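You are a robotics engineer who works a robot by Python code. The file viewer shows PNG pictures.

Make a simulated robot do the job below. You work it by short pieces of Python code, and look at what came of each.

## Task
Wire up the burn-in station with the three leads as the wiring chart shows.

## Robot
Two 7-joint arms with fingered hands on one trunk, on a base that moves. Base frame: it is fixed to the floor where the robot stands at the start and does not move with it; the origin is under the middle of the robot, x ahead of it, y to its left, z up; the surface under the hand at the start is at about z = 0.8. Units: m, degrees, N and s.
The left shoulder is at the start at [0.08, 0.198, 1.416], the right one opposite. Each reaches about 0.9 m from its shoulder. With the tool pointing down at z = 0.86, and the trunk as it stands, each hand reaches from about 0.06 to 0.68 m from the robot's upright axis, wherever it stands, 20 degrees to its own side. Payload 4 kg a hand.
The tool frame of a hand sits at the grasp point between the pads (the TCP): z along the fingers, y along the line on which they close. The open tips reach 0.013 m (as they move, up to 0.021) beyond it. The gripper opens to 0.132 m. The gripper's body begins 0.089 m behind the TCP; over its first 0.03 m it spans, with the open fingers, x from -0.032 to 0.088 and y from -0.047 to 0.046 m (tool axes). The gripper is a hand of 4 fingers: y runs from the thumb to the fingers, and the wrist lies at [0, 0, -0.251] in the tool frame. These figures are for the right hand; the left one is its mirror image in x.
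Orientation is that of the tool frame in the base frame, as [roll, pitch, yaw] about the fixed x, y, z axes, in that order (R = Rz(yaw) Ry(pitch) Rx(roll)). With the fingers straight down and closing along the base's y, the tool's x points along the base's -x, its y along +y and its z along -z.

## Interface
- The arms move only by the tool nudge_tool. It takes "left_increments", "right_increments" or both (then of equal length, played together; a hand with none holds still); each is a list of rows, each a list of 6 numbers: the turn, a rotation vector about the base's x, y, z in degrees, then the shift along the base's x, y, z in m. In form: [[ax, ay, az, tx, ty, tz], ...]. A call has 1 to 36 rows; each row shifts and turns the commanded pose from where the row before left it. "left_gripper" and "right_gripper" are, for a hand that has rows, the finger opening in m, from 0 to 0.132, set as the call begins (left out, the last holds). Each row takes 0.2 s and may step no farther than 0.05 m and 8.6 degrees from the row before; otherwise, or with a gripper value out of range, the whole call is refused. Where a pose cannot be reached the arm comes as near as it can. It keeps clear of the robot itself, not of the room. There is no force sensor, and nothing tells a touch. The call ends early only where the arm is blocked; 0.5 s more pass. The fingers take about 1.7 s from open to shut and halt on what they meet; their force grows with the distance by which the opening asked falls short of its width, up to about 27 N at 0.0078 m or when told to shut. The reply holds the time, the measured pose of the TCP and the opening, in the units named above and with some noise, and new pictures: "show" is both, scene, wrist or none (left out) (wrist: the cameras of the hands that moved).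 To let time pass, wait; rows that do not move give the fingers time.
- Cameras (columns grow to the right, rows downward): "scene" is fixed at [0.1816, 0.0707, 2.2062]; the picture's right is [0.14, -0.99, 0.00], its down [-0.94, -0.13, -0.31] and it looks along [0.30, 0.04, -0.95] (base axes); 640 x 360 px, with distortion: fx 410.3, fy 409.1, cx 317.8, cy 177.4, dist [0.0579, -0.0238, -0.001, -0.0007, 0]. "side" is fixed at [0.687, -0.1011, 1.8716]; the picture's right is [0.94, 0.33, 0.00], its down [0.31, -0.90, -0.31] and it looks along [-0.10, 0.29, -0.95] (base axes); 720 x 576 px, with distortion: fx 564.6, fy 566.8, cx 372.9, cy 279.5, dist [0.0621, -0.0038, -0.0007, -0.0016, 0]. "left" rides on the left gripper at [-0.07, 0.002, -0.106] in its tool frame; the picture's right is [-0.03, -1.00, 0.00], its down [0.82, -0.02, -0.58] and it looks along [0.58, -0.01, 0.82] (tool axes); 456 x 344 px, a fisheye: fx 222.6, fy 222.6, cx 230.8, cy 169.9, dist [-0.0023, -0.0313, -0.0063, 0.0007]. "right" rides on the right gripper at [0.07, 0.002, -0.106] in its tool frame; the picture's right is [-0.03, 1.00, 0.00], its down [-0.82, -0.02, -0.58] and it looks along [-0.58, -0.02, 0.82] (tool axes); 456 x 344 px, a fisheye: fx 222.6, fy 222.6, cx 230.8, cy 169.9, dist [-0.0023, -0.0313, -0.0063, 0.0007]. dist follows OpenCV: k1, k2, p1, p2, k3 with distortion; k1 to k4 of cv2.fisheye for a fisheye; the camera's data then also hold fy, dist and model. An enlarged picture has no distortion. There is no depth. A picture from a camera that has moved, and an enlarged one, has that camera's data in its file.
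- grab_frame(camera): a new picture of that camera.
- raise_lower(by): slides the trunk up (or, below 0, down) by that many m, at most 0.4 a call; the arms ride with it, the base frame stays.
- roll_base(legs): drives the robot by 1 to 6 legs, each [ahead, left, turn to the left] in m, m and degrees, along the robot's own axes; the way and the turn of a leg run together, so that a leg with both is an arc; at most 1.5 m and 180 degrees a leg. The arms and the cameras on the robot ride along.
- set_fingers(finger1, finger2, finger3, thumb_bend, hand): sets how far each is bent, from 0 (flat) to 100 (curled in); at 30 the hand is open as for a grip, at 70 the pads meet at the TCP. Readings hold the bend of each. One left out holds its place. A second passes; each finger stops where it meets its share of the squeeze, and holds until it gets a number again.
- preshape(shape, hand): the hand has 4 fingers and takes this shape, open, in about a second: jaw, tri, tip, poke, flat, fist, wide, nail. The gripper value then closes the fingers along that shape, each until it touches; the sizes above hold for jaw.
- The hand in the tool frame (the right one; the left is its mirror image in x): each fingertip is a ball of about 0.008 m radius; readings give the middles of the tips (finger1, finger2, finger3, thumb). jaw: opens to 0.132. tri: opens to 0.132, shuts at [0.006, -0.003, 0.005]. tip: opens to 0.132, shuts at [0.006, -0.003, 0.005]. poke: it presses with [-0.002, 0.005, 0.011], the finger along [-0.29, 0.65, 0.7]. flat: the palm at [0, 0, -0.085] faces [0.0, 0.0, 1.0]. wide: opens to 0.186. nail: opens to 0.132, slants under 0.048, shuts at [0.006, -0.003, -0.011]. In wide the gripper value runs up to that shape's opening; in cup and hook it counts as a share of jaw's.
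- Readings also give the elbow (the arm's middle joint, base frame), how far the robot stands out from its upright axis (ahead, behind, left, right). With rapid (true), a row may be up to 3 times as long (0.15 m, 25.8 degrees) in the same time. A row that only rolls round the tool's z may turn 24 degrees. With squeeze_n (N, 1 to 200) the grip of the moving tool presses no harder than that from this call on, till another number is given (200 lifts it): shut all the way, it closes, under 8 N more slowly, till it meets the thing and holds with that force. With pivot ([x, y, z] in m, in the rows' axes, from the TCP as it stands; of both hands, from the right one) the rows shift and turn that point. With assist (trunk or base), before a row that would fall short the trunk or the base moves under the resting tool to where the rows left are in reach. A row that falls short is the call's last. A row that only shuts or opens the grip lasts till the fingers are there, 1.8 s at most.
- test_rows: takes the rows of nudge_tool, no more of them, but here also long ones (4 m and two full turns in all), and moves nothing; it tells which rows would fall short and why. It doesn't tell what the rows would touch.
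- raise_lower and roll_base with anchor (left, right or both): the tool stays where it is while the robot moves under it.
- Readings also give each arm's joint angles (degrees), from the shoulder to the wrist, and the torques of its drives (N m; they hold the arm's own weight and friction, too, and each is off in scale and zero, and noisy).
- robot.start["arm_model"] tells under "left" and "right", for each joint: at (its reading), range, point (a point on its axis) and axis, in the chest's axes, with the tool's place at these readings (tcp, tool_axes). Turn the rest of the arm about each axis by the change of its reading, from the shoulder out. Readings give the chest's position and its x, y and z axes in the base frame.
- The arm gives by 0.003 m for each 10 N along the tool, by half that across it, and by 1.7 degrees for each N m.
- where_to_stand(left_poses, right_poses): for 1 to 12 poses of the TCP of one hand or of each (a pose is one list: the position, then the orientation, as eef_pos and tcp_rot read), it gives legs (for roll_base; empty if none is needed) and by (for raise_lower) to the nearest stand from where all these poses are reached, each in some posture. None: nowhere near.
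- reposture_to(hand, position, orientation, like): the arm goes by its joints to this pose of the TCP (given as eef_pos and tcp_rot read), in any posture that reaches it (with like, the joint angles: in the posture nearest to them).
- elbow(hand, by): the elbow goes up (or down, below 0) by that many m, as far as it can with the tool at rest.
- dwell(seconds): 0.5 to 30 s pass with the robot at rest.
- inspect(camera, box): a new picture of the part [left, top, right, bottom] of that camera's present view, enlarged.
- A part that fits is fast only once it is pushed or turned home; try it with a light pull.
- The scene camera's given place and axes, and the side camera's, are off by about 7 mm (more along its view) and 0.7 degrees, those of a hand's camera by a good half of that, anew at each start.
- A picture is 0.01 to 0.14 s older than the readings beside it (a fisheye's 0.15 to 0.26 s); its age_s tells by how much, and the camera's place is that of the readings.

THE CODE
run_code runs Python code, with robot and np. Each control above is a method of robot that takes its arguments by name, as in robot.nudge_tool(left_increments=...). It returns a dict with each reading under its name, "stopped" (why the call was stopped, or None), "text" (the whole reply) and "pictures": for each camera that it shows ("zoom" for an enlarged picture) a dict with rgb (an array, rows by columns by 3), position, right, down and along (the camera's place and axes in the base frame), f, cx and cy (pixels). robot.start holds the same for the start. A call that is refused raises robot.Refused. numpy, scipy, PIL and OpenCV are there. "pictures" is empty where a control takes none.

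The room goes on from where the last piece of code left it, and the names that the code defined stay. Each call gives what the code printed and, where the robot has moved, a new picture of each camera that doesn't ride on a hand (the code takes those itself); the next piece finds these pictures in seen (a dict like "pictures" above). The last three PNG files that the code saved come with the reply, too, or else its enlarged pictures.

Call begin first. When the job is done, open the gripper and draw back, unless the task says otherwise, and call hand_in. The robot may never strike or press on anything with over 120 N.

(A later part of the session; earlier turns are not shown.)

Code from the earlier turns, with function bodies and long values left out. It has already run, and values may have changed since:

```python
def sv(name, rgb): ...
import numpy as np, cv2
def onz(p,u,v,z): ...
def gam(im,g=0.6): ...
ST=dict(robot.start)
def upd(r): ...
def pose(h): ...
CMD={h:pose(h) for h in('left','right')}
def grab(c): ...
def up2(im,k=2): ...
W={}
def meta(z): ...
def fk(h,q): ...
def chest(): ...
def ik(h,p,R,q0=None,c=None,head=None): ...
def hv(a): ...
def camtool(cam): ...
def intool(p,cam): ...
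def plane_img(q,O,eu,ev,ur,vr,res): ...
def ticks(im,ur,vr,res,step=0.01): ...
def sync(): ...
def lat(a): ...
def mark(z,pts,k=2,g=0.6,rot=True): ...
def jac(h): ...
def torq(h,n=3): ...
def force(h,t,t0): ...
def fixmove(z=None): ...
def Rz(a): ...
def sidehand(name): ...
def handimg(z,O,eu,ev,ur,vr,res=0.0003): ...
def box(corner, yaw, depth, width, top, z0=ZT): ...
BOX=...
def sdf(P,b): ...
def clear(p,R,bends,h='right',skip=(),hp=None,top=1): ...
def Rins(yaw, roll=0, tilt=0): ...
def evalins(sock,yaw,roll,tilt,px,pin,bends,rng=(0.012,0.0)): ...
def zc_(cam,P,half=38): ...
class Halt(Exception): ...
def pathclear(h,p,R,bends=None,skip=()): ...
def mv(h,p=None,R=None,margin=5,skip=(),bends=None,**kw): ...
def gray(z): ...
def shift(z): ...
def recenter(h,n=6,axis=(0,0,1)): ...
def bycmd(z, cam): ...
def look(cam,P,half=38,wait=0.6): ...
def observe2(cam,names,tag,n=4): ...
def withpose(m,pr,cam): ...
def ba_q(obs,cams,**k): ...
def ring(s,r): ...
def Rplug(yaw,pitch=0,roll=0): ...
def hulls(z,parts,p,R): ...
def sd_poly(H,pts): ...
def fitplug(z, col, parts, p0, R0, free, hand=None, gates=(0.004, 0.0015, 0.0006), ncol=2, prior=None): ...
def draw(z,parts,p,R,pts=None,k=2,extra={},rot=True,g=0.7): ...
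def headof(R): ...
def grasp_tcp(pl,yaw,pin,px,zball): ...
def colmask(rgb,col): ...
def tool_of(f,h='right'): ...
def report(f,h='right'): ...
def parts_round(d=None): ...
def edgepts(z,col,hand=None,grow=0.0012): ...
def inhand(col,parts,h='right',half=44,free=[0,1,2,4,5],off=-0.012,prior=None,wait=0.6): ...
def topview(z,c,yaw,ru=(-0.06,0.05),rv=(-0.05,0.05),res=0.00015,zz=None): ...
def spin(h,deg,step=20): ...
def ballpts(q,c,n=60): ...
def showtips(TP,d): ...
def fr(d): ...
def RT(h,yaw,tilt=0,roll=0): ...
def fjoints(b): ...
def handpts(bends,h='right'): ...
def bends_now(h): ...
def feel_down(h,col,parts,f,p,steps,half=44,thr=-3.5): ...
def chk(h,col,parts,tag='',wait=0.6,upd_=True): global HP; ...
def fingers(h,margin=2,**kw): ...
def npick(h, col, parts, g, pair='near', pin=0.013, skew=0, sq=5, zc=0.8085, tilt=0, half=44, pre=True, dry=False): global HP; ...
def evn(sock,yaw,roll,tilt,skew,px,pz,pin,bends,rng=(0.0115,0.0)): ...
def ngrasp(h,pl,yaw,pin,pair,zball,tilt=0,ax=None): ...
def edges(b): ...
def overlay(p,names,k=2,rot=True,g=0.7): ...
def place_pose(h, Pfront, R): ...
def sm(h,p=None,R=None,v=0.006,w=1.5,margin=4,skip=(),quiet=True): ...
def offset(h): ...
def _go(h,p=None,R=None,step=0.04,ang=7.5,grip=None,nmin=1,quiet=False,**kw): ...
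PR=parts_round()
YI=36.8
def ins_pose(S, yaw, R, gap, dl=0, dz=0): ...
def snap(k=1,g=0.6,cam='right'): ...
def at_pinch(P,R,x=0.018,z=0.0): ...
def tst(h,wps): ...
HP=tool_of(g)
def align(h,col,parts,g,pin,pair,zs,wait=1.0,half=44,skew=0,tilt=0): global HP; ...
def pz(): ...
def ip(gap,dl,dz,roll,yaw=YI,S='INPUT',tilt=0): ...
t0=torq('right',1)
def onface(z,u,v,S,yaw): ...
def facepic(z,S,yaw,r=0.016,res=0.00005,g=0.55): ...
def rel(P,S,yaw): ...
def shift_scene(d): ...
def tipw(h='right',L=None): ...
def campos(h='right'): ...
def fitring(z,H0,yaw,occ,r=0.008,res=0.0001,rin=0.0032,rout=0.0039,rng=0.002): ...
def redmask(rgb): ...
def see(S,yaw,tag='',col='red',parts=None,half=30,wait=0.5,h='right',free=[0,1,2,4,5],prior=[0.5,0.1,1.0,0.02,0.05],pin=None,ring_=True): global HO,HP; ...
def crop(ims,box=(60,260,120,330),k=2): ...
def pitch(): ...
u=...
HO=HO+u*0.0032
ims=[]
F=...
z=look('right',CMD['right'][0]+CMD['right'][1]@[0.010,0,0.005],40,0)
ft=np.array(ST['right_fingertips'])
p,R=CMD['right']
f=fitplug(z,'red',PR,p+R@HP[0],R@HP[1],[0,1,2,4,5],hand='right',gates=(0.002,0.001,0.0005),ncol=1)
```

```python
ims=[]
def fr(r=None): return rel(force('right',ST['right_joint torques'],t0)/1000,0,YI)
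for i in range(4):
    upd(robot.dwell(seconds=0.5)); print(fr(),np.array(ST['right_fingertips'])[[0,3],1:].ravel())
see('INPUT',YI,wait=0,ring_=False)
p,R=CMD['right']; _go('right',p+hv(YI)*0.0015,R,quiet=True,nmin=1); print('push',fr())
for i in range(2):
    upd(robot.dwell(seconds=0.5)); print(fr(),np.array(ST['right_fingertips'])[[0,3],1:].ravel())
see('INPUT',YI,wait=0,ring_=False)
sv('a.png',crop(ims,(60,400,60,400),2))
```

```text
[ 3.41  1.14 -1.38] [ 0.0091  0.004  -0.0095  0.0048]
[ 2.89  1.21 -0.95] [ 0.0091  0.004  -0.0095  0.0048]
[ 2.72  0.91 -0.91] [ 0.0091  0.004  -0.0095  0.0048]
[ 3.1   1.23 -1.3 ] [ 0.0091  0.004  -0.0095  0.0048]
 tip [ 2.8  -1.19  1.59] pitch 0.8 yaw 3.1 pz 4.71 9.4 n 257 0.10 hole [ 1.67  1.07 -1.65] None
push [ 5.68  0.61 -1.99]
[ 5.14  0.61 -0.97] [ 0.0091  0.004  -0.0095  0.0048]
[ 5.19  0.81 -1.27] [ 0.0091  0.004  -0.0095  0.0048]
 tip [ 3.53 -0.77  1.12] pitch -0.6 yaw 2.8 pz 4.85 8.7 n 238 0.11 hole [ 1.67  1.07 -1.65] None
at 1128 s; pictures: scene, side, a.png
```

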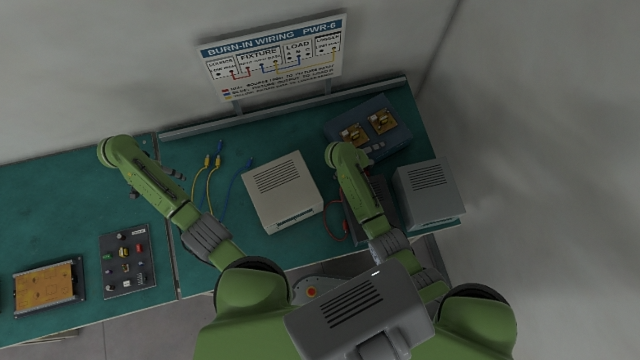

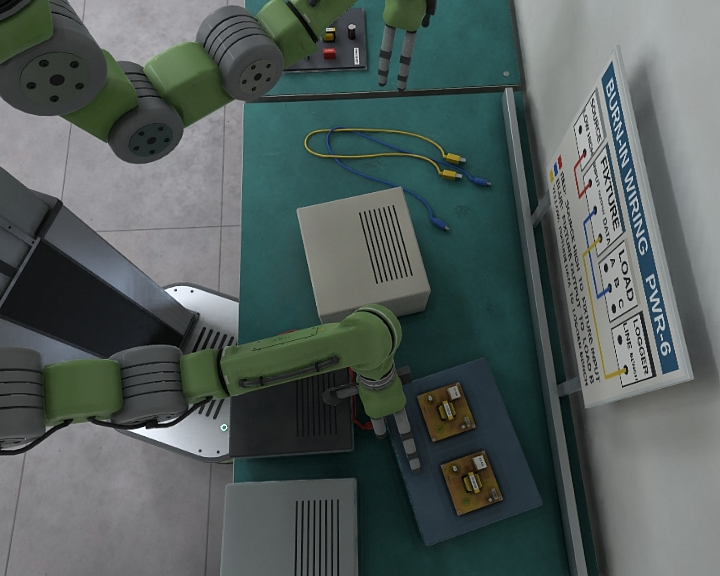

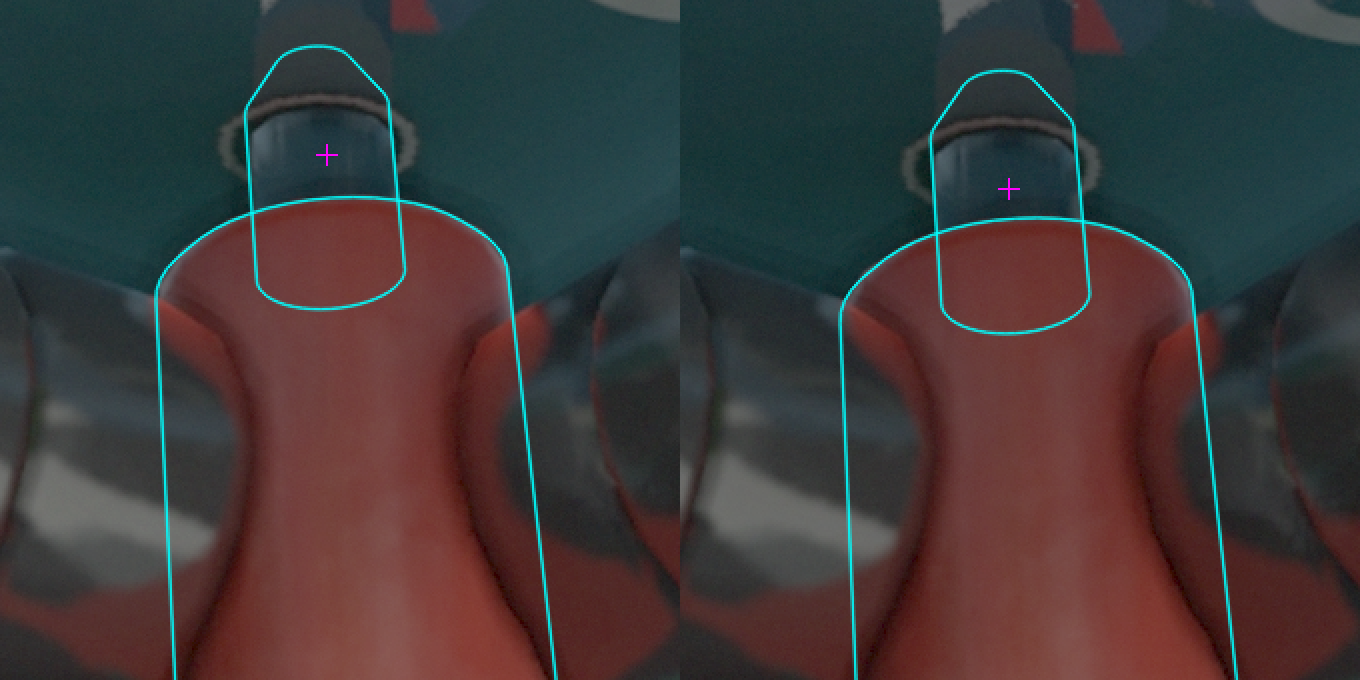

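```python
ims=[]
for i in range(3):
    p,R=CMD['right']; _go('right',p+hv(YI)*0.0015,R,quiet=True,nmin=2); a=fr(); upd(robot.dwell(seconds=0.5)); print(a,fr(),end=' ')
    see('INPUT',YI,wait=0,ring_=False)
    if pz()[1]<7.0 or fr()[0]>14: break
sv('a.png',crop(ims,(60,400,60,400),2))
```

```text
[ 6.38  0.7  -1.76] [ 5.17  0.91 -1.3 ]  tip [ 3.65 -0.66  1.95] pitch 0.5 yaw 1.7 pz 4.45 7.3 n 251 0.13 hole [ 1.67  1.07 -1.65] None
[ 7.63  1.26 -2.96] [ 5.88  0.89 -1.65]  tip [ 3.82 -0.95  1.04] pitch -0.1 yaw 3.7 pz 5.02 6.0 n 238 0.11 hole [ 1.67  1.07 -1.65] None
at 1130 s; pictures: scene, side, a.png
```

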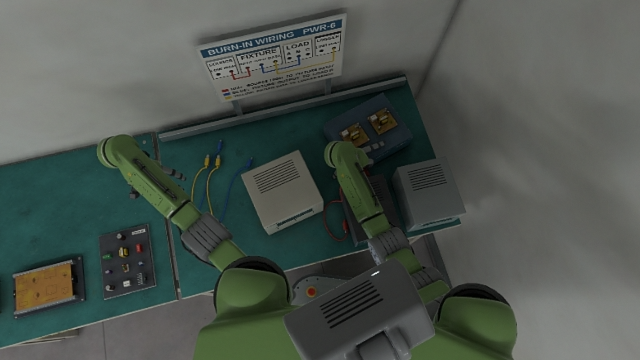

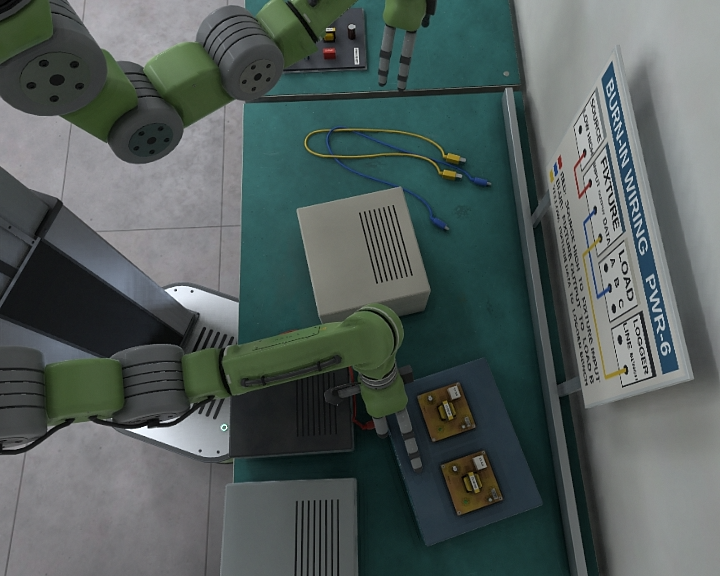

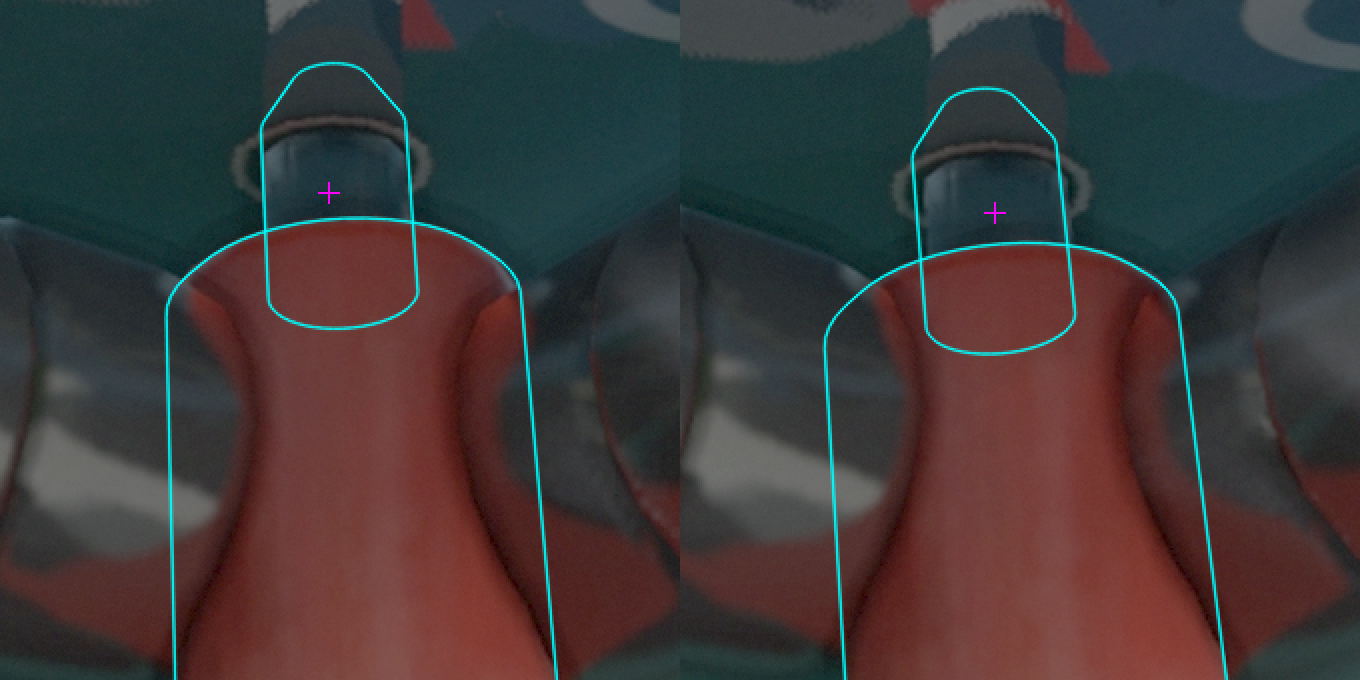

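```python
ims=[]
p,R=CMD['right']; _go('right',p-hv(YI)*0.002,R,quiet=True,nmin=2); upd(robot.dwell(seconds=0.5)); print(fr(),end=' '); see('INPUT',YI,wait=0,ring_=False)
upd(robot.nudge_tool(right_increments=[[0]*6],squeeze_n=20)); upd(robot.dwell(seconds=2.0)); print(fr(),np.array(ST['right_fingertips'])[[0,3],1:].ravel(),end=' '); see('INPUT',YI,wait=0,ring_=False)
sv('a.png',crop(ims,(60,400,60,400),2))
```

```text
[ 3.13  1.75 -1.75]  tip [ 2.62 -1.02  1.31] pitch 0.3 yaw 3.7 pz 4.84 6.8 n 286 0.10 hole [ 1.67  1.07 -1.65] None
[ 1.59  1.44 -0.71] [ 0.0091  0.004  -0.0095  0.0048]  tip [ 2.51 -1.17  1.29] pitch 0.6 yaw 4.2 pz 4.89 6.7 n 271 0.09 hole [ 1.67  1.07 -1.65] None
at 1133 s; pictures: scene, side, a.png
```

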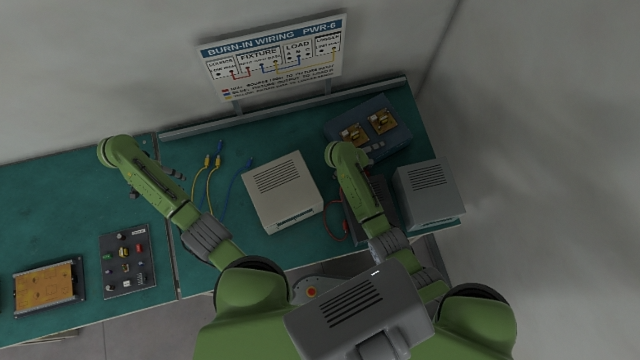

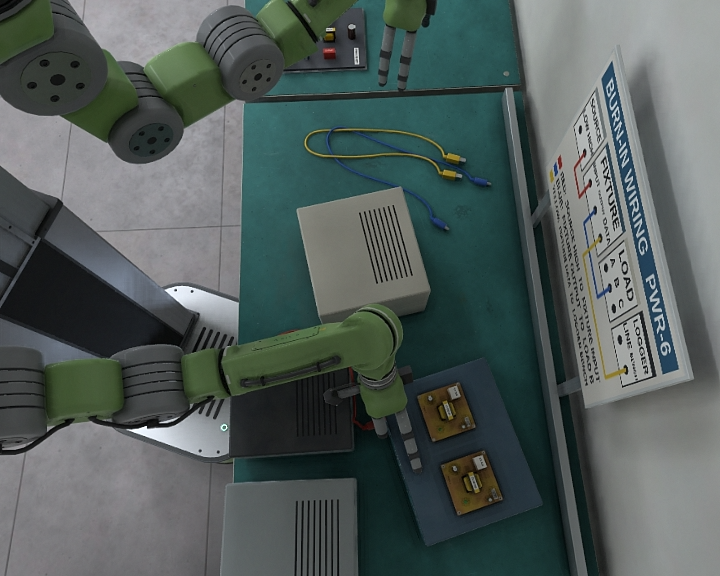

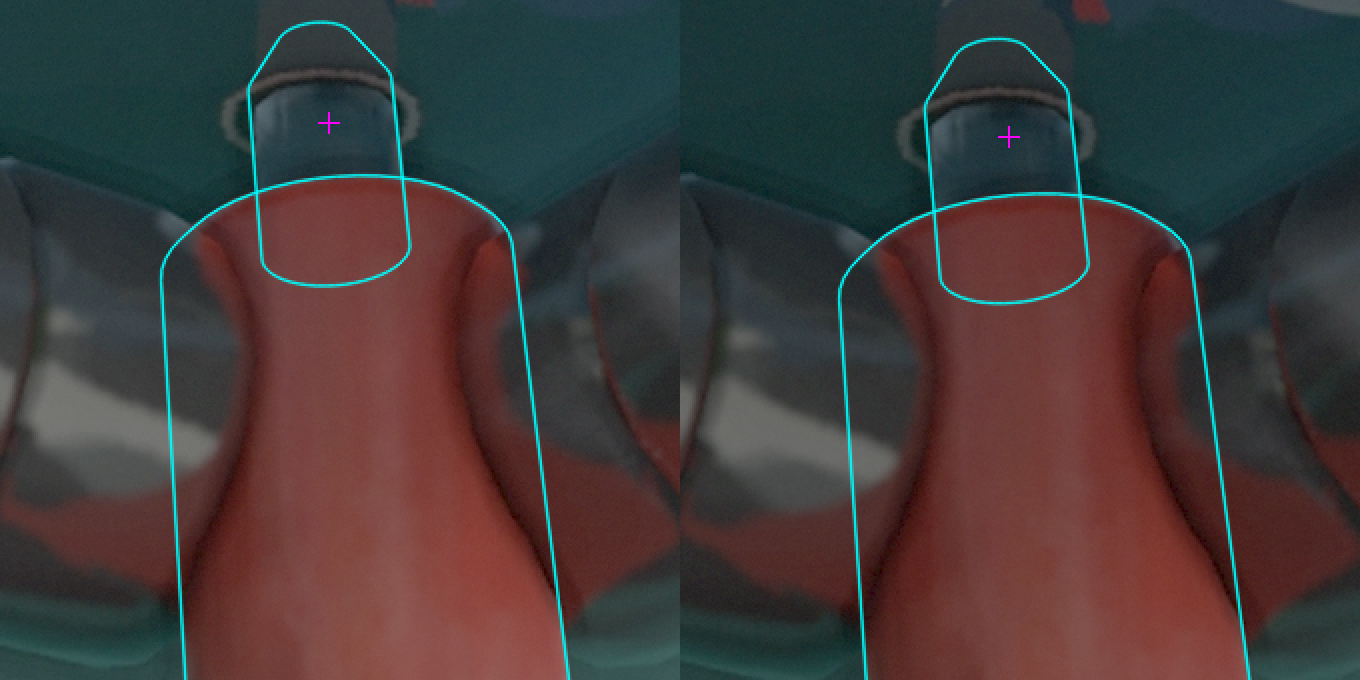

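```python
ims=[]
p,R=CMD['right']; _go('right',p+hv(YI)*0.007,R,quiet=True,nmin=1); print('push',fr())
for i in range(2):
    upd(robot.dwell(seconds=0.5)); print(fr(),np.array(ST['right_fingertips'])[[0,3],1:].ravel())
z=look('right',HO-hv(YI)*0.008,32,0); sv('a.png',up2(gam(z['rgb'],0.5),2)[::-1,::-1]); sv('b.png',snap(2)); print(rel(pose('right')[0],CMD['right'][0],YI))
```

```text
push [ 9.05  0.87 -3.13]
[ 8.09  1.33 -2.37] [ 0.0099  0.0048 -0.0095  0.0048]
[ 8.69  1.3  -2.29] [ 0.0099  0.0048 -0.0095  0.0048]
[-1.25  2.49 -1.69]
at 1135 s; pictures: scene, side, a.png, b.png
```

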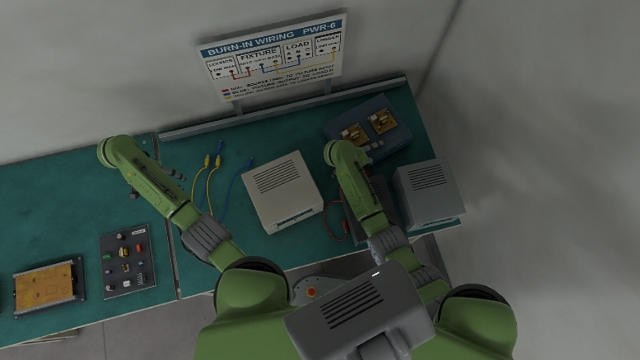

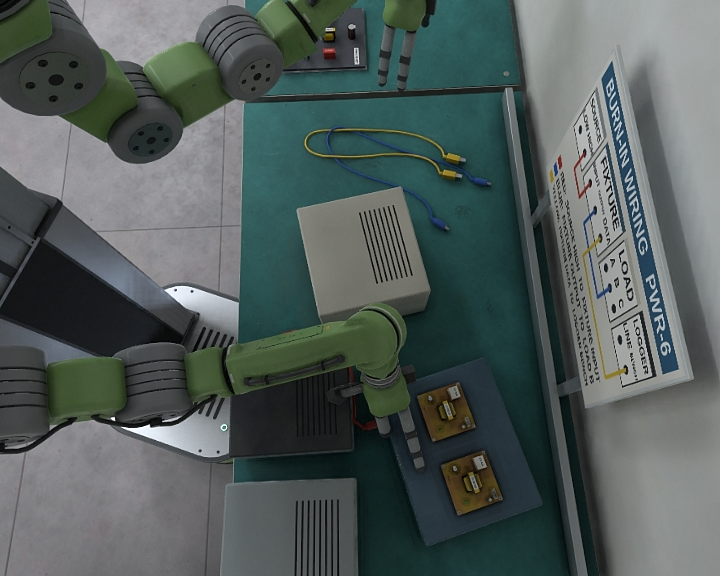

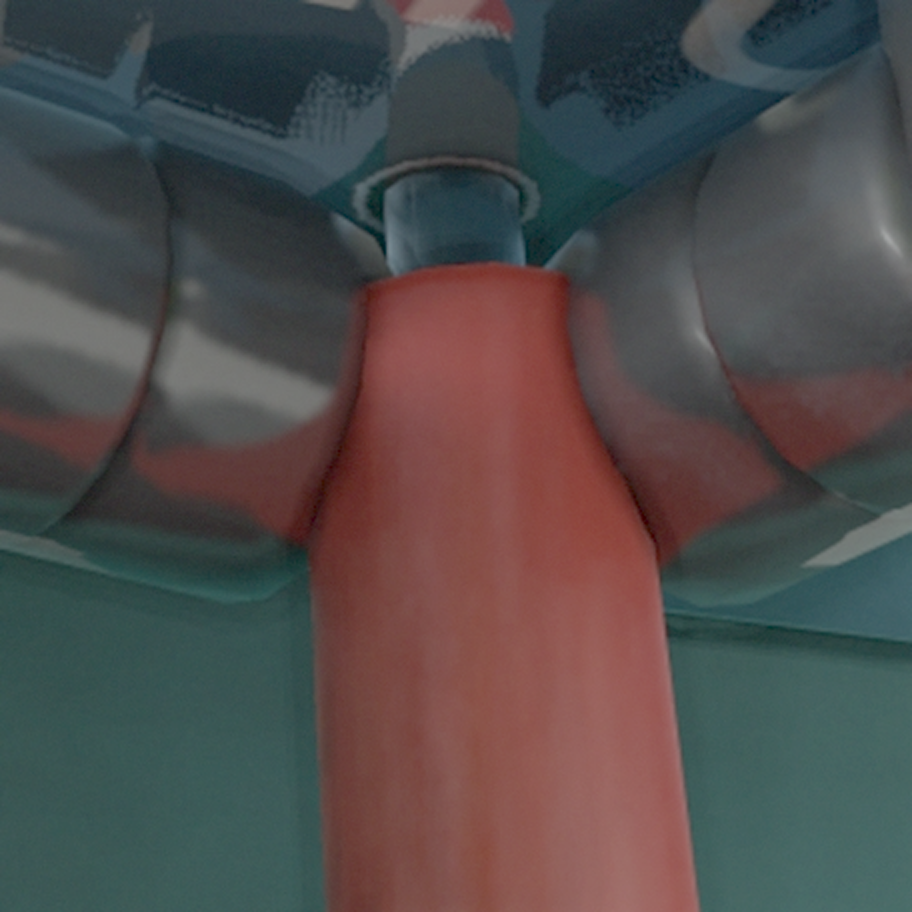

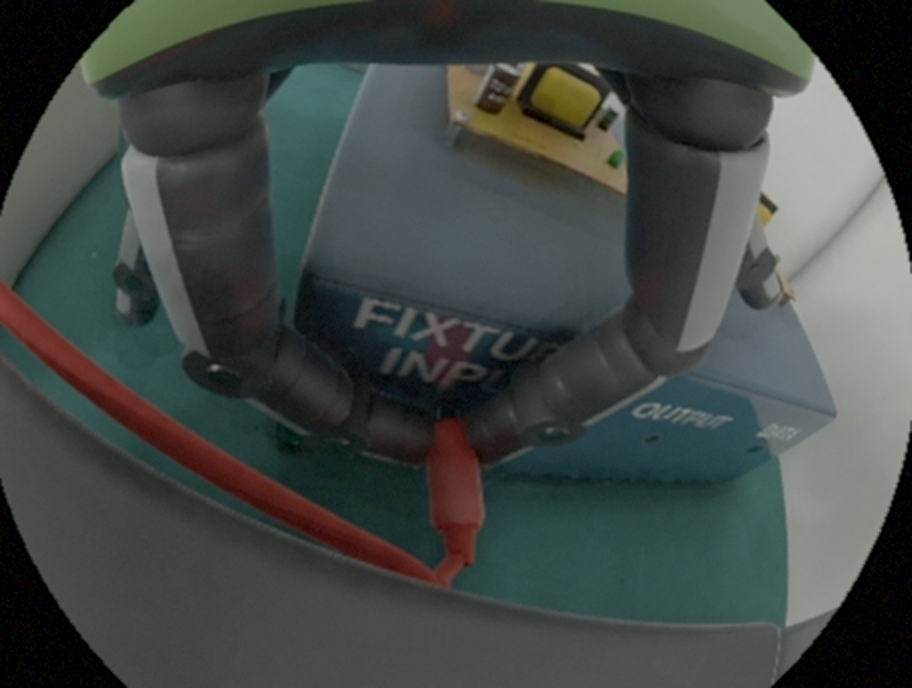

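```python
ims=[]; ss=[]
p,R=CMD['right']; _go('right',p-hv(YI)*0.003,R,quiet=True,nmin=3); upd(robot.dwell(seconds=0.5)); print(fr())
def zs(P=None,half=45):
    z=look('right',HO-hv(YI)*0.015 if P is None else P,half,0); ims.append(np.ascontiguousarray(gam(z['rgb'],0.5)[::-1,::-1])); return z
zs()
upd(robot.nudge_tool(right_increments=[[0]*6]*2,squeeze_n=3)); upd(robot.dwell(seconds=0.5)); print(fr(),np.array(ST['right_fingertips'])[[0,3],1:].ravel()); zs()
upd(robot.set_fingers(hand='right',finger1=65.5,thumb_bend=65.5)); upd(robot.dwell(seconds=0.5)); print(fr(),ST['right_bend'],np.array(ST['right_fingertips'])[[0,3],1:].ravel()); zs()
sv('a.png',np.hstack(ims)); sv('b.png',snap(2))
```

```text
[2.34 1.47 0.21]
[ 3.21  1.06 -0.9 ] [ 0.0104  0.0047 -0.0095  0.0048]
[ 3.28  0.46 -1.13] [67.0, 1.0, 0.0, 66.0] [ 0.0132  0.0042 -0.0144  0.0054]
at 1139 s; pictures: scene, side, a.png, b.png
```

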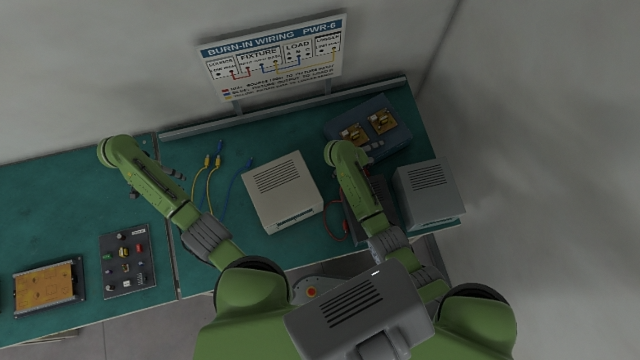

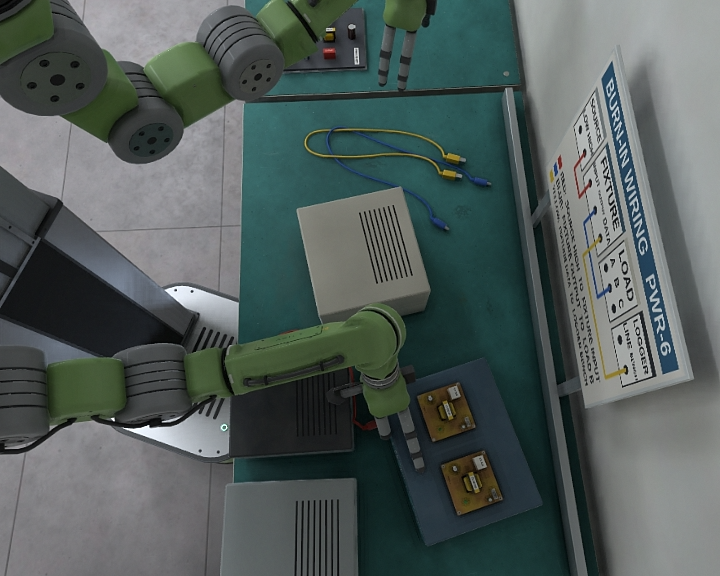

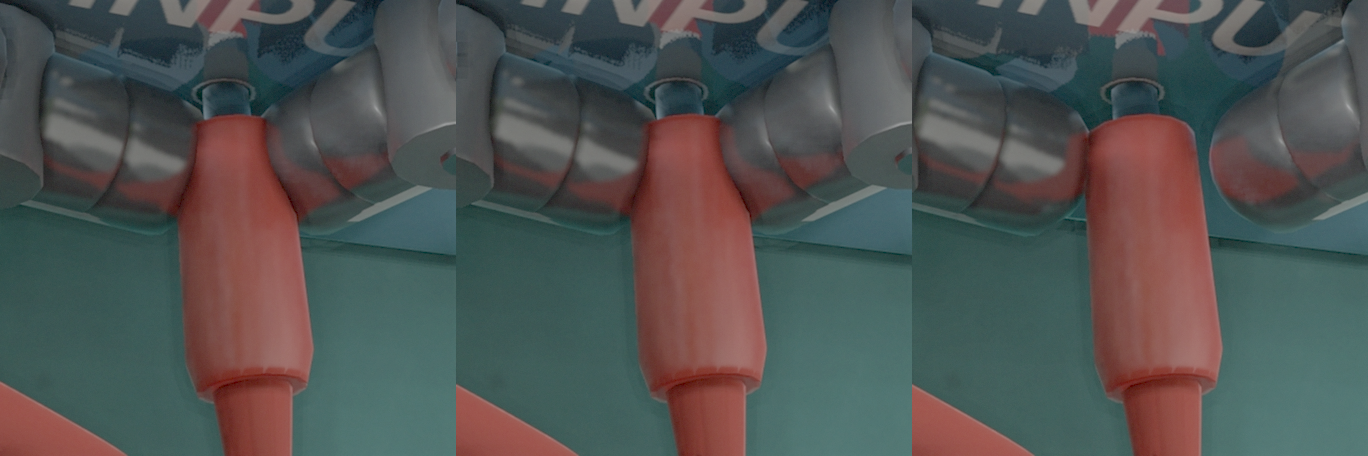

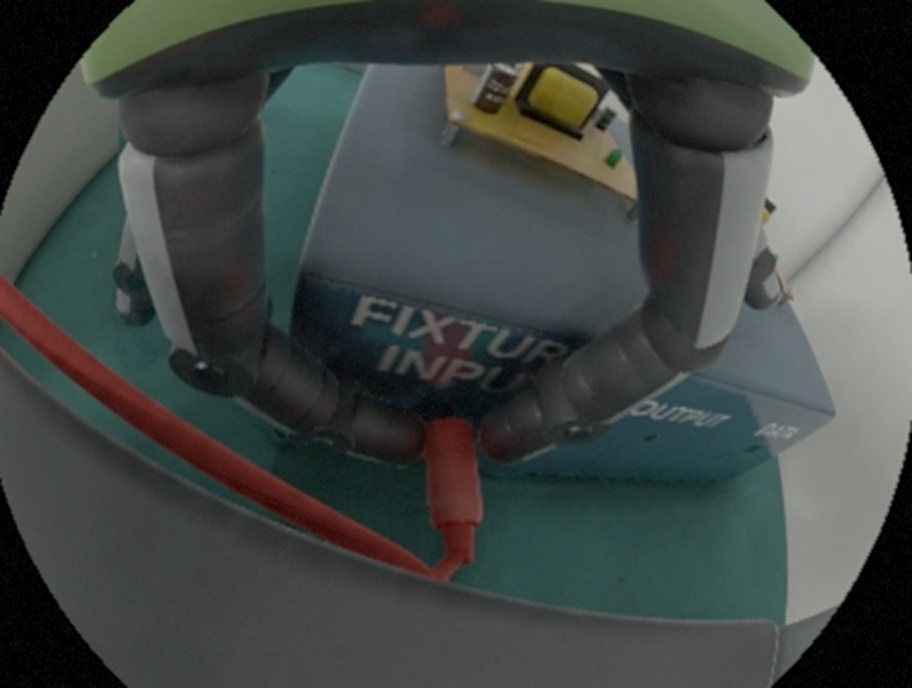

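```python
ims=[]
p,R=CMD['right']; _go('right',p-hv(YI)*0.003,R,quiet=True,nmin=2)
upd(robot.set_fingers(hand='right',finger1=63,thumb_bend=63)); print(fr(),ST['right_bend']); zs()
p,R=CMD['right']; _go('right',p-hv(YI)*0.008,R,quiet=True,nmin=4); upd(robot.dwell(seconds=0.5)); print(fr()); z=zs()
dsh=HO-W['INPUT']; shift_scene(np.array([dsh[0],dsh[1],0])); W['INPUT']=HO.copy()
f=fitplug(z,'red',PR,HO-hv(YI)*0.0067,Rplug(YI+3),[0,1,2,4,5],hand='right',gates=(0.002,0.001,0.0005),ncol=1); print(rel(f['p'],HO,YI),headof(f['R']),f['n'],f['rms'])
sv('a.png',np.hstack(ims)); sv('b.png',overlay(bycmd(grab('right'),'right'),['fix','log']))
def push_pose(back,dyaw,roll,tilt,S='INPUT',yaw=YI,px=0.018,pzz=0.0048):
    R=Rins(yaw+dyaw,roll,tilt); return W[S]-hv(yaw)*back*0.001-R@[px,0,pzz],R
res=[]
h63=handpts([63,0,0,63]); h69=handpts([69,0,0,69])
for dyaw in [0,-5,-10,-15,-20]:
    for roll in [-26,-22,-18,-12,-6,0]:
        for tilt in [0,-5,-10,-15]:
            c1=clear(*push_pose(42,dyaw,roll,tilt),None,hp=h63); c2=clear(*push_pose(31,dyaw,roll,tilt),None,hp=h69)
            res.append((min(c1[0],c2[0]),dyaw,roll,tilt,c1,c2))
for r in sorted(res,reverse=True)[:12]: print(r)
```

```text
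[ 2.1   0.62 -0.76] [63.0, 1.0, 0.0, 64.0]
[ 1.67  0.62 -0.63]
[-5.91 -1.07  0.38] (np.float64(40.85863729341937), np.float64(-0.3278669818353817)) 386 0.04647130783278598
(4.9, -15, 0, -5, (6.4, 'log', 'f4.1'), (4.9, 'fix', 'f3.1'))
(4.8, -15, -6, -5, (6.5, 'log', 'f4.1'), (4.8, 'fix', 'f1.0'))
(4.6, -15, 0, 0, (4.6, 'log', 'f4.0'), (9.7, 'fix', 'f3.1'))
(4.5, -15, -22, 0, (4.5, 'log', 'f4.0'), (8.1, 'fix', 'f1.0'))
(4.4, -15, -6, 0, (4.4, 'log', 'f4.0'), (8.6, 'fix', 'f1.0'))
(4.4, -15, -12, 0, (4.4, 'log', 'f4.0'), (7.8, 'fix', 'f1.0'))
(4.4, -15, -18, 0, (4.4, 'log', 'f4.0'), (7.8, 'fix', 'f1.0'))
(3.8, -10, -22, -5, (3.8, 'log', 'f1.1'), (4.5, 'fix', 'f3.2'))
(3.8, -15, -22, -5, (6.5, 'log', 'f4.1'), (3.8, 'fix', 'f1.0'))
(3.4, -15, -12, -5, (6.5, 'log', 'f4.1'), (3.4, 'fix', 'f1.0'))
(2.9, -15, -18, -5, (6.5, 'log', 'f4.1'), (2.9, 'fix', 'f1.0'))
(2.8, -20, -26, 0, (2.8, 'log', 'f4.0'), (3.7, 'fix', 'f1.0'))
at 1142 s; pictures: scene, side, a.png, b.png
```

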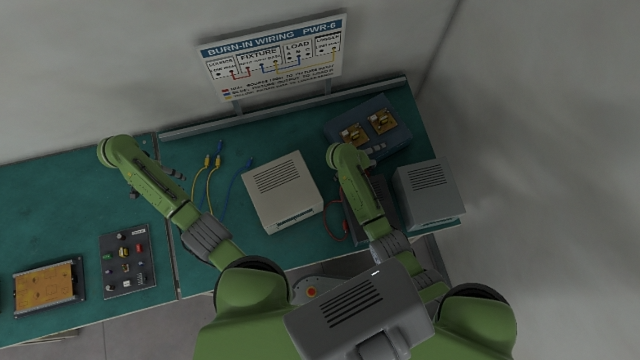

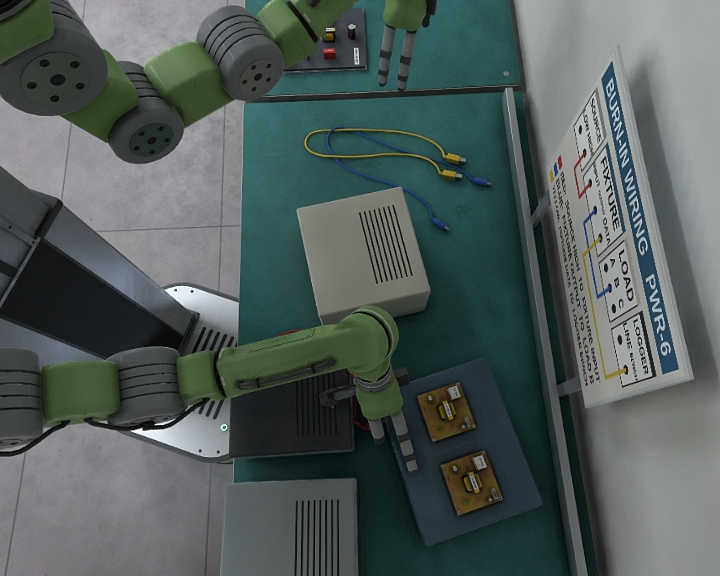

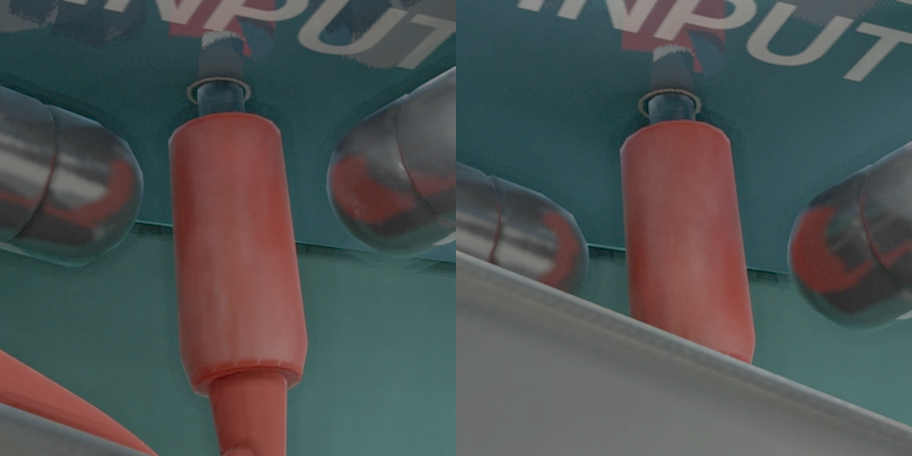

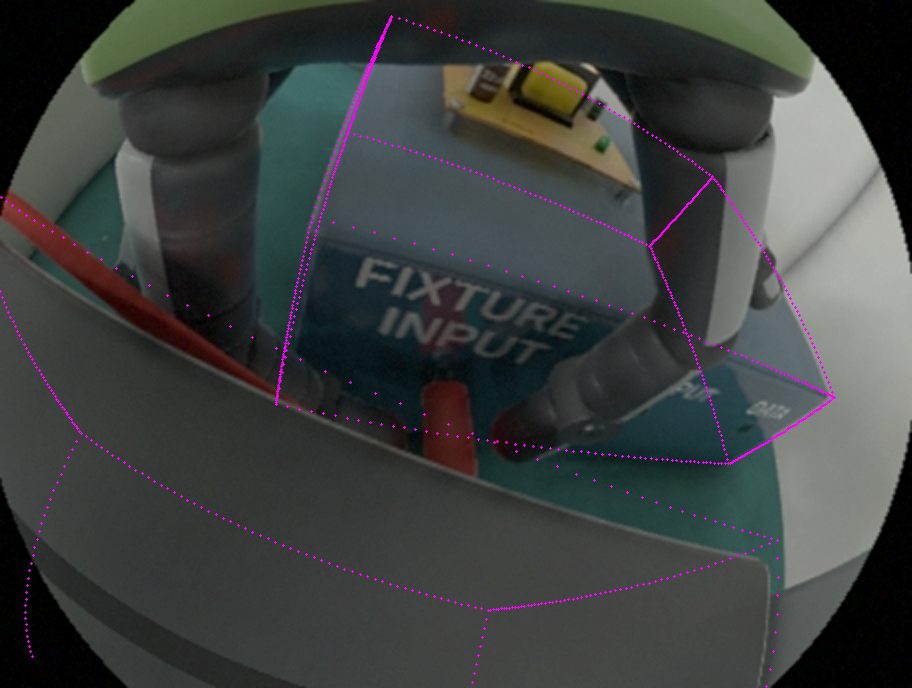

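```python
c=bycmd(grab('right'),'right')
def unrot(u,v,k=2,Wd=456,Hh=344): return (Wd*k-1-u+.5)/k-.5,(Hh*k-1-v+.5)/k-.5
cl,Al,hl=BOX['log']
for u,v in [(100,312),(280,405),(460,475),(620,525),(755,560)]:
    P=onz(c,*unrot(u,v),0.9100); print(np.round((Al@(P-cl))*1000,1),rel(P,HO,YI))
for u,v in [(330,243),(480,283),(620,320)]:
    P=onface(c,*unrot(u,v),HO,YI); print('fix top edge',rel(P,HO,YI),P[2])
print(np.round(Al@(campos()-cl)*1000,1),campos())
```

```text
[ 94.3 -21.   53.5] [-46.79 -63.19  66.15]
[94.4 -0.9 53.5] [-51.7  -43.65  66.15]
[94.9 15.8 53.5] [-55.51 -27.38  66.15]
[95.2 34.8 53.5] [-59.96  -8.95  66.15]
[95.  64.1 53.5] [-67.54  19.39  66.15]
fix top edge [ -0.   -41.14  37.36] 0.8812024681276207
fix top edge [ 0.   -7.16 37.43] 0.8812714251797444
fix top edge [-0.   33.04 39.49] 0.8833386449387409
[78.4  3.6 87.8] [ 0.5928 -0.019   0.9443]
at 1142 s; pictures: none, as the robot has not moved
```

```python
cl,Al,hl=BOX['log']; BOX['log']=(cl-Al[0]*0.004,Al,hl)
res=[]
for dyaw in [0,-3,-6,-9]:
    for roll in [-24,-22,-20,-18]:
        for tilt in [0,-3,-6]:
            c1=clear(*push_pose(38,dyaw,roll,tilt),None,hp=h63); c2=clear(*push_pose(28,dyaw,roll,tilt),None,hp=h69)
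            res.append((min(c1[0],c2[0]),dyaw,roll,tilt,c1,c2))
for dy in [0,-3,-6,-9]:
    for r in sorted([r for r in res if r[1]==dy],reverse=True)[:3]: print(r)
p,R=CMD['right']; print(rel(p+R@[0.018,0,0.0048],HO,YI), ST['right_fingertips'])
```

```text
(2.0, 0, -24, -6, (2.0, 'log', 'palm'), (2.4, 'fix', 'f3.2'))
(0.4, 0, -22, -3, (0.4, 'log', 'f1.0'), (1.0, 'fix', 'f3.2'))
(0.1, 0, -24, -3, (0.1, 'log', 'f1.0'), (4.0, 'log', 'palm'))
(2.4, -3, -24, -6, (3.5, 'fix', 'f3.2'), (2.4, 'fix', 'f3.2'))
(1.7, -3, -24, -3, (1.7, 'log', 'palm'), (4.1, 'fix', 'f3.2'))
(1.0, -3, -22, -3, (2.7, 'fix', 'f3.2'), (1.0, 'fix', 'f3.2'))
(2.9, -6, -22, 0, (3.3, 'log', 'f1.0'), (2.9, 'fix', 'f3.2'))
(2.9, -6, -24, -3, (2.9, 'log', 'palm'), (4.2, 'fix', 'f3.2'))
(2.4, -6, -24, -6, (5.3, 'table', 'f2.2'), (2.4, 'fix', 'f3.2'))
(5.2, -9, -24, -3, (5.6, 'log', 'palm'), (5.2, 'fix', 'f3.2'))
(4.5, -9, -22, 0, (4.5, 'log', 'palm'), (4.5, 'fix', 'f3.2'))
(3.4, -9, -24, -6, (5.3, 'table', 'f2.2'), (3.4, 'fix', 'f3.2'))
[-20.11   0.27   1.82] [[0.018, 0.0195, 0.0047], [-0.0172, 0.1026, -0.0126], [-0.0177, -0.1048, -0.0156], [0.0191, -0.0183, 0.0052]]
at 1142 s; pictures: none, as the robot has not moved
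```

```python
ims=[]; ss=[]
def pp_(back,dyaw,roll,tilt,dl=1.0,dz=0.5):
    p,R=push_pose(back,dyaw,roll,tilt); return p+lat(YI)*dl*0.001+[0,0,dz*0.001],R
t0=torq('right',2)
for a in [(24,-5,-23.5,-2),(31,-9,-23.5,-3),(37.5,-9,-23.5,-3)]:
    sm('right',*pp_(*a),v=0.002,w=1,margin=1); upd(robot.dwell(seconds=0.5)); print(a,fr(),clear(*CMD['right'],None,hp=h63)); zs(); ss.append(snap())
    if abs(fr()[0])>4: break
sv('a.png',np.hstack(ims)); sv('b.png',up2(np.hstack(ss),1.3))
```

```text
(24, -5, -23.5, -2) [ 1.44  0.08 -0.63] (4.5, 'fix', 'f3.2')
(31, -9, -23.5, -3) [ 1.28 -0.19 -0.22] (6.5, 'fix', 'f3.2')
(37.5, -9, -23.5, -3) [ 0.49 -0.05  0.03] (6.9, 'log', 'palm')
at 1152 s; pictures: scene, side, a.png, b.png
```

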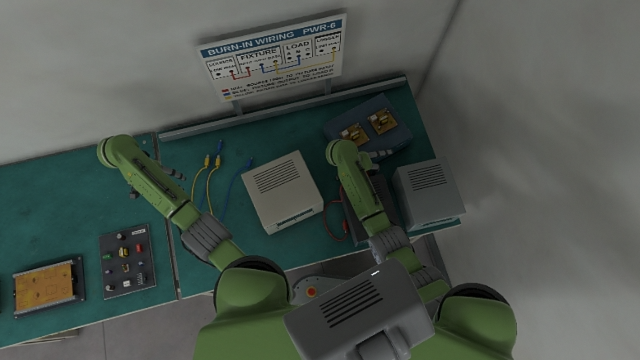

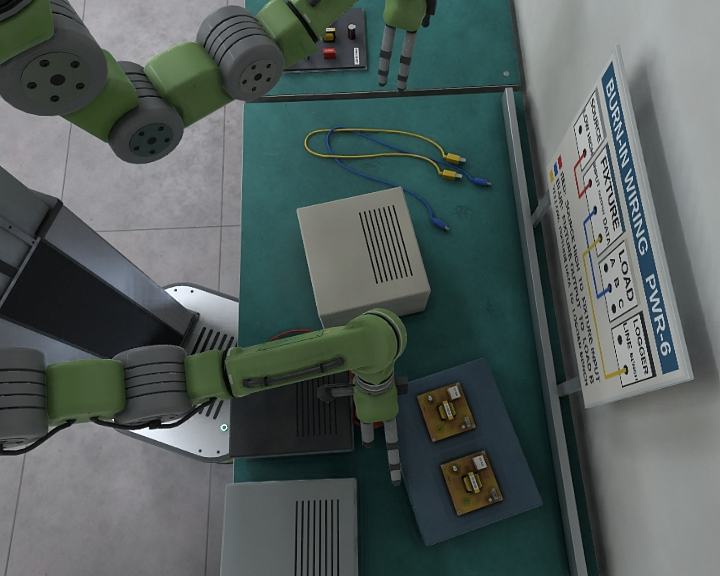

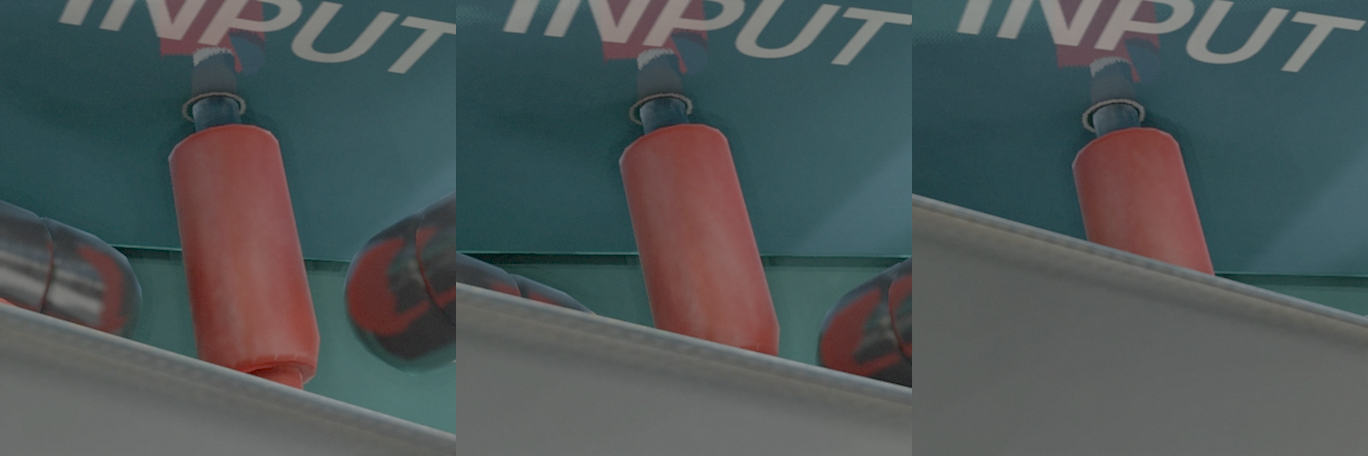

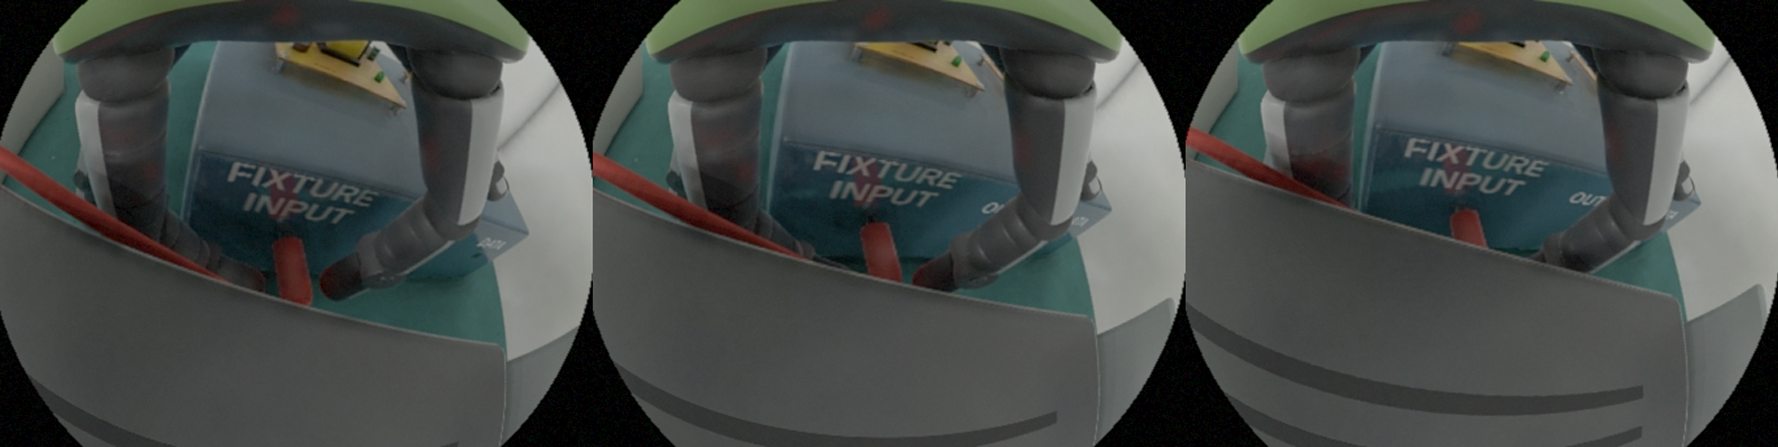

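```python
ims=[]
def gapfit(tag='',col='red',parts=None,yaw=YI,h='right',half=36):
    global PF,HO
    parts=parts or PR
    z=look(h,HO-hv(yaw)*0.012,half,0)
    f=fitplug(z,col,parts,PF['p'],PF['R'],[0,1,2,4,5],hand=h,gates=(0.003,0.001,0.0005),ncol=1,prior=[0.02,0.02,0.1,0.03,0.02]); PF=f
    print(tag,'front',rel(f['p'],HO,yaw),'rear',rel(f['p']-f['R'][:,0]*0.03,HO,yaw),'hd %.1f pitch %.1f'%headof(f['R']),f['n'],'%.2f'%f['rms'])
    ims.append(draw(z,parts,f['p'],f['R'],None,k=1,extra={'h':HO},g=0.5))
PF=f; gapfit('open')
upd(robot.nudge_tool(right_increments=[[0]*6],squeeze_n=6))
for b in [66.5,70]:
    upd(robot.set_fingers(hand='right',finger1=b,thumb_bend=b)); upd(robot.dwell(seconds=0.5)); print(fr(),np.array(ST['right_fingertips'])[[0,3],1:].ravel(),end=' '); gapfit()
sv('a.png',np.hstack(ims))
```

```text
open front [-5.98 -1.07  0.42] rear [-35.91   0.96   0.82] hd 40.7 pitch -0.8 312 0.06
[ 0.81  0.2  -0.41] [ 0.0152  0.004  -0.0115  0.0035]  front [-5.81 -1.17 -0.04] rear [-35.78   0.08  -0.34] hd 39.2 pitch 0.6 305 0.06
[ 4.74  0.   -1.07] [ 0.0171  0.0079 -0.0035  0.0033]  front [-4.42 -2.59 -0.26] rear [-34.11  -5.93  -2.92] hd 30.4 pitch 5.1 258 0.06
at 1156 s; pictures: scene, side, a.png
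```

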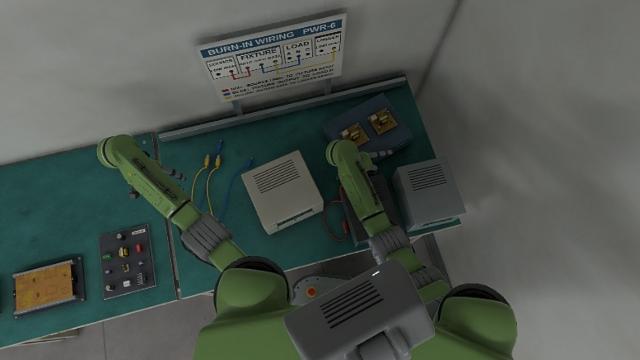

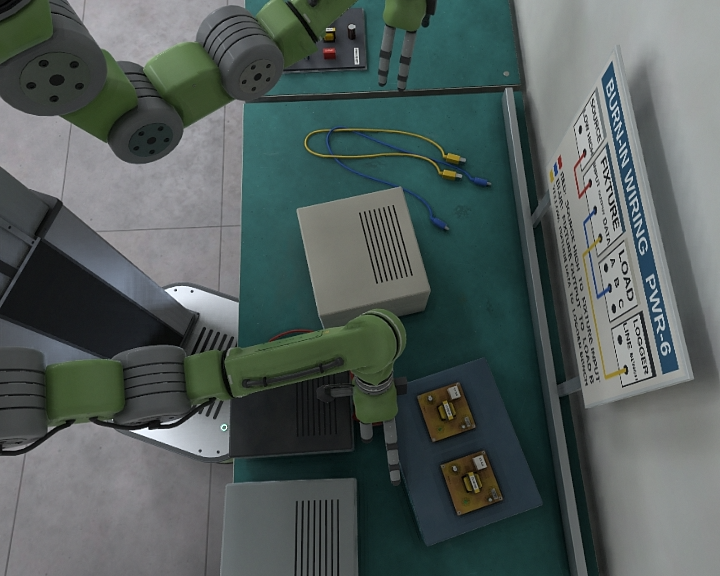

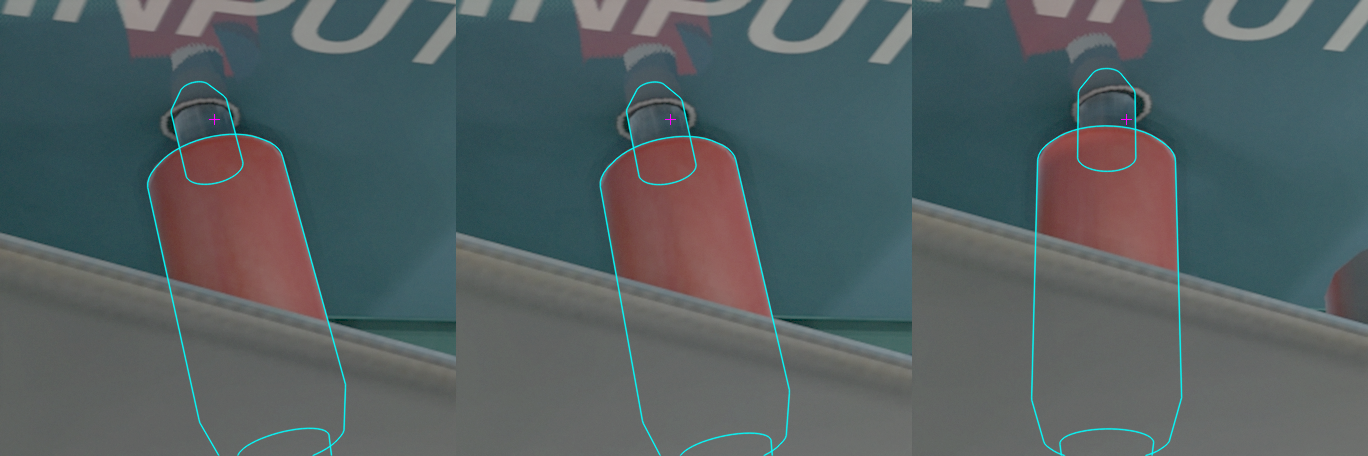

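```python
ims=[]
def mvrel(a,l,u,n=2,yaw=YI,h='right'):
    p,R=CMD[h]; _go(h,p+(hv(yaw)*a+lat(yaw)*l+np.array([0,0,u]))*0.001,R,quiet=True,nmin=n); upd(robot.dwell(seconds=0.5))
    print((a,l,u),rel(force(h,ST[h+'_joint torques'],t0)/1000,0,yaw),np.round(np.array(ST[h+'_fingertips'])[:,1]*1000,1),end=' ')
mvrel(0,3.5,2); gapfit()
mvrel(2,0,0); gapfit()
sv('a.png',np.hstack(ims))
```

```text
(0, 3.5, 2) [ 3.5   0.7  -0.23] [  17.1  102.6 -104.8   -2. ]  front [-3.96 -1.58  0.08] rear [-33.92  -2.98  -0.72] hd 34.1 pitch 1.5 305 0.06
(2, 0, 0) [ 3.74 -0.04 -1.24] [  15.4  102.6 -104.8   -5.3]  front [-4.29 -1.21  0.52] rear [-34.18  -0.22   2.9 ] hd 38.7 pitch -4.5 399 0.06
at 1158 s; pictures: scene, side, a.png
```

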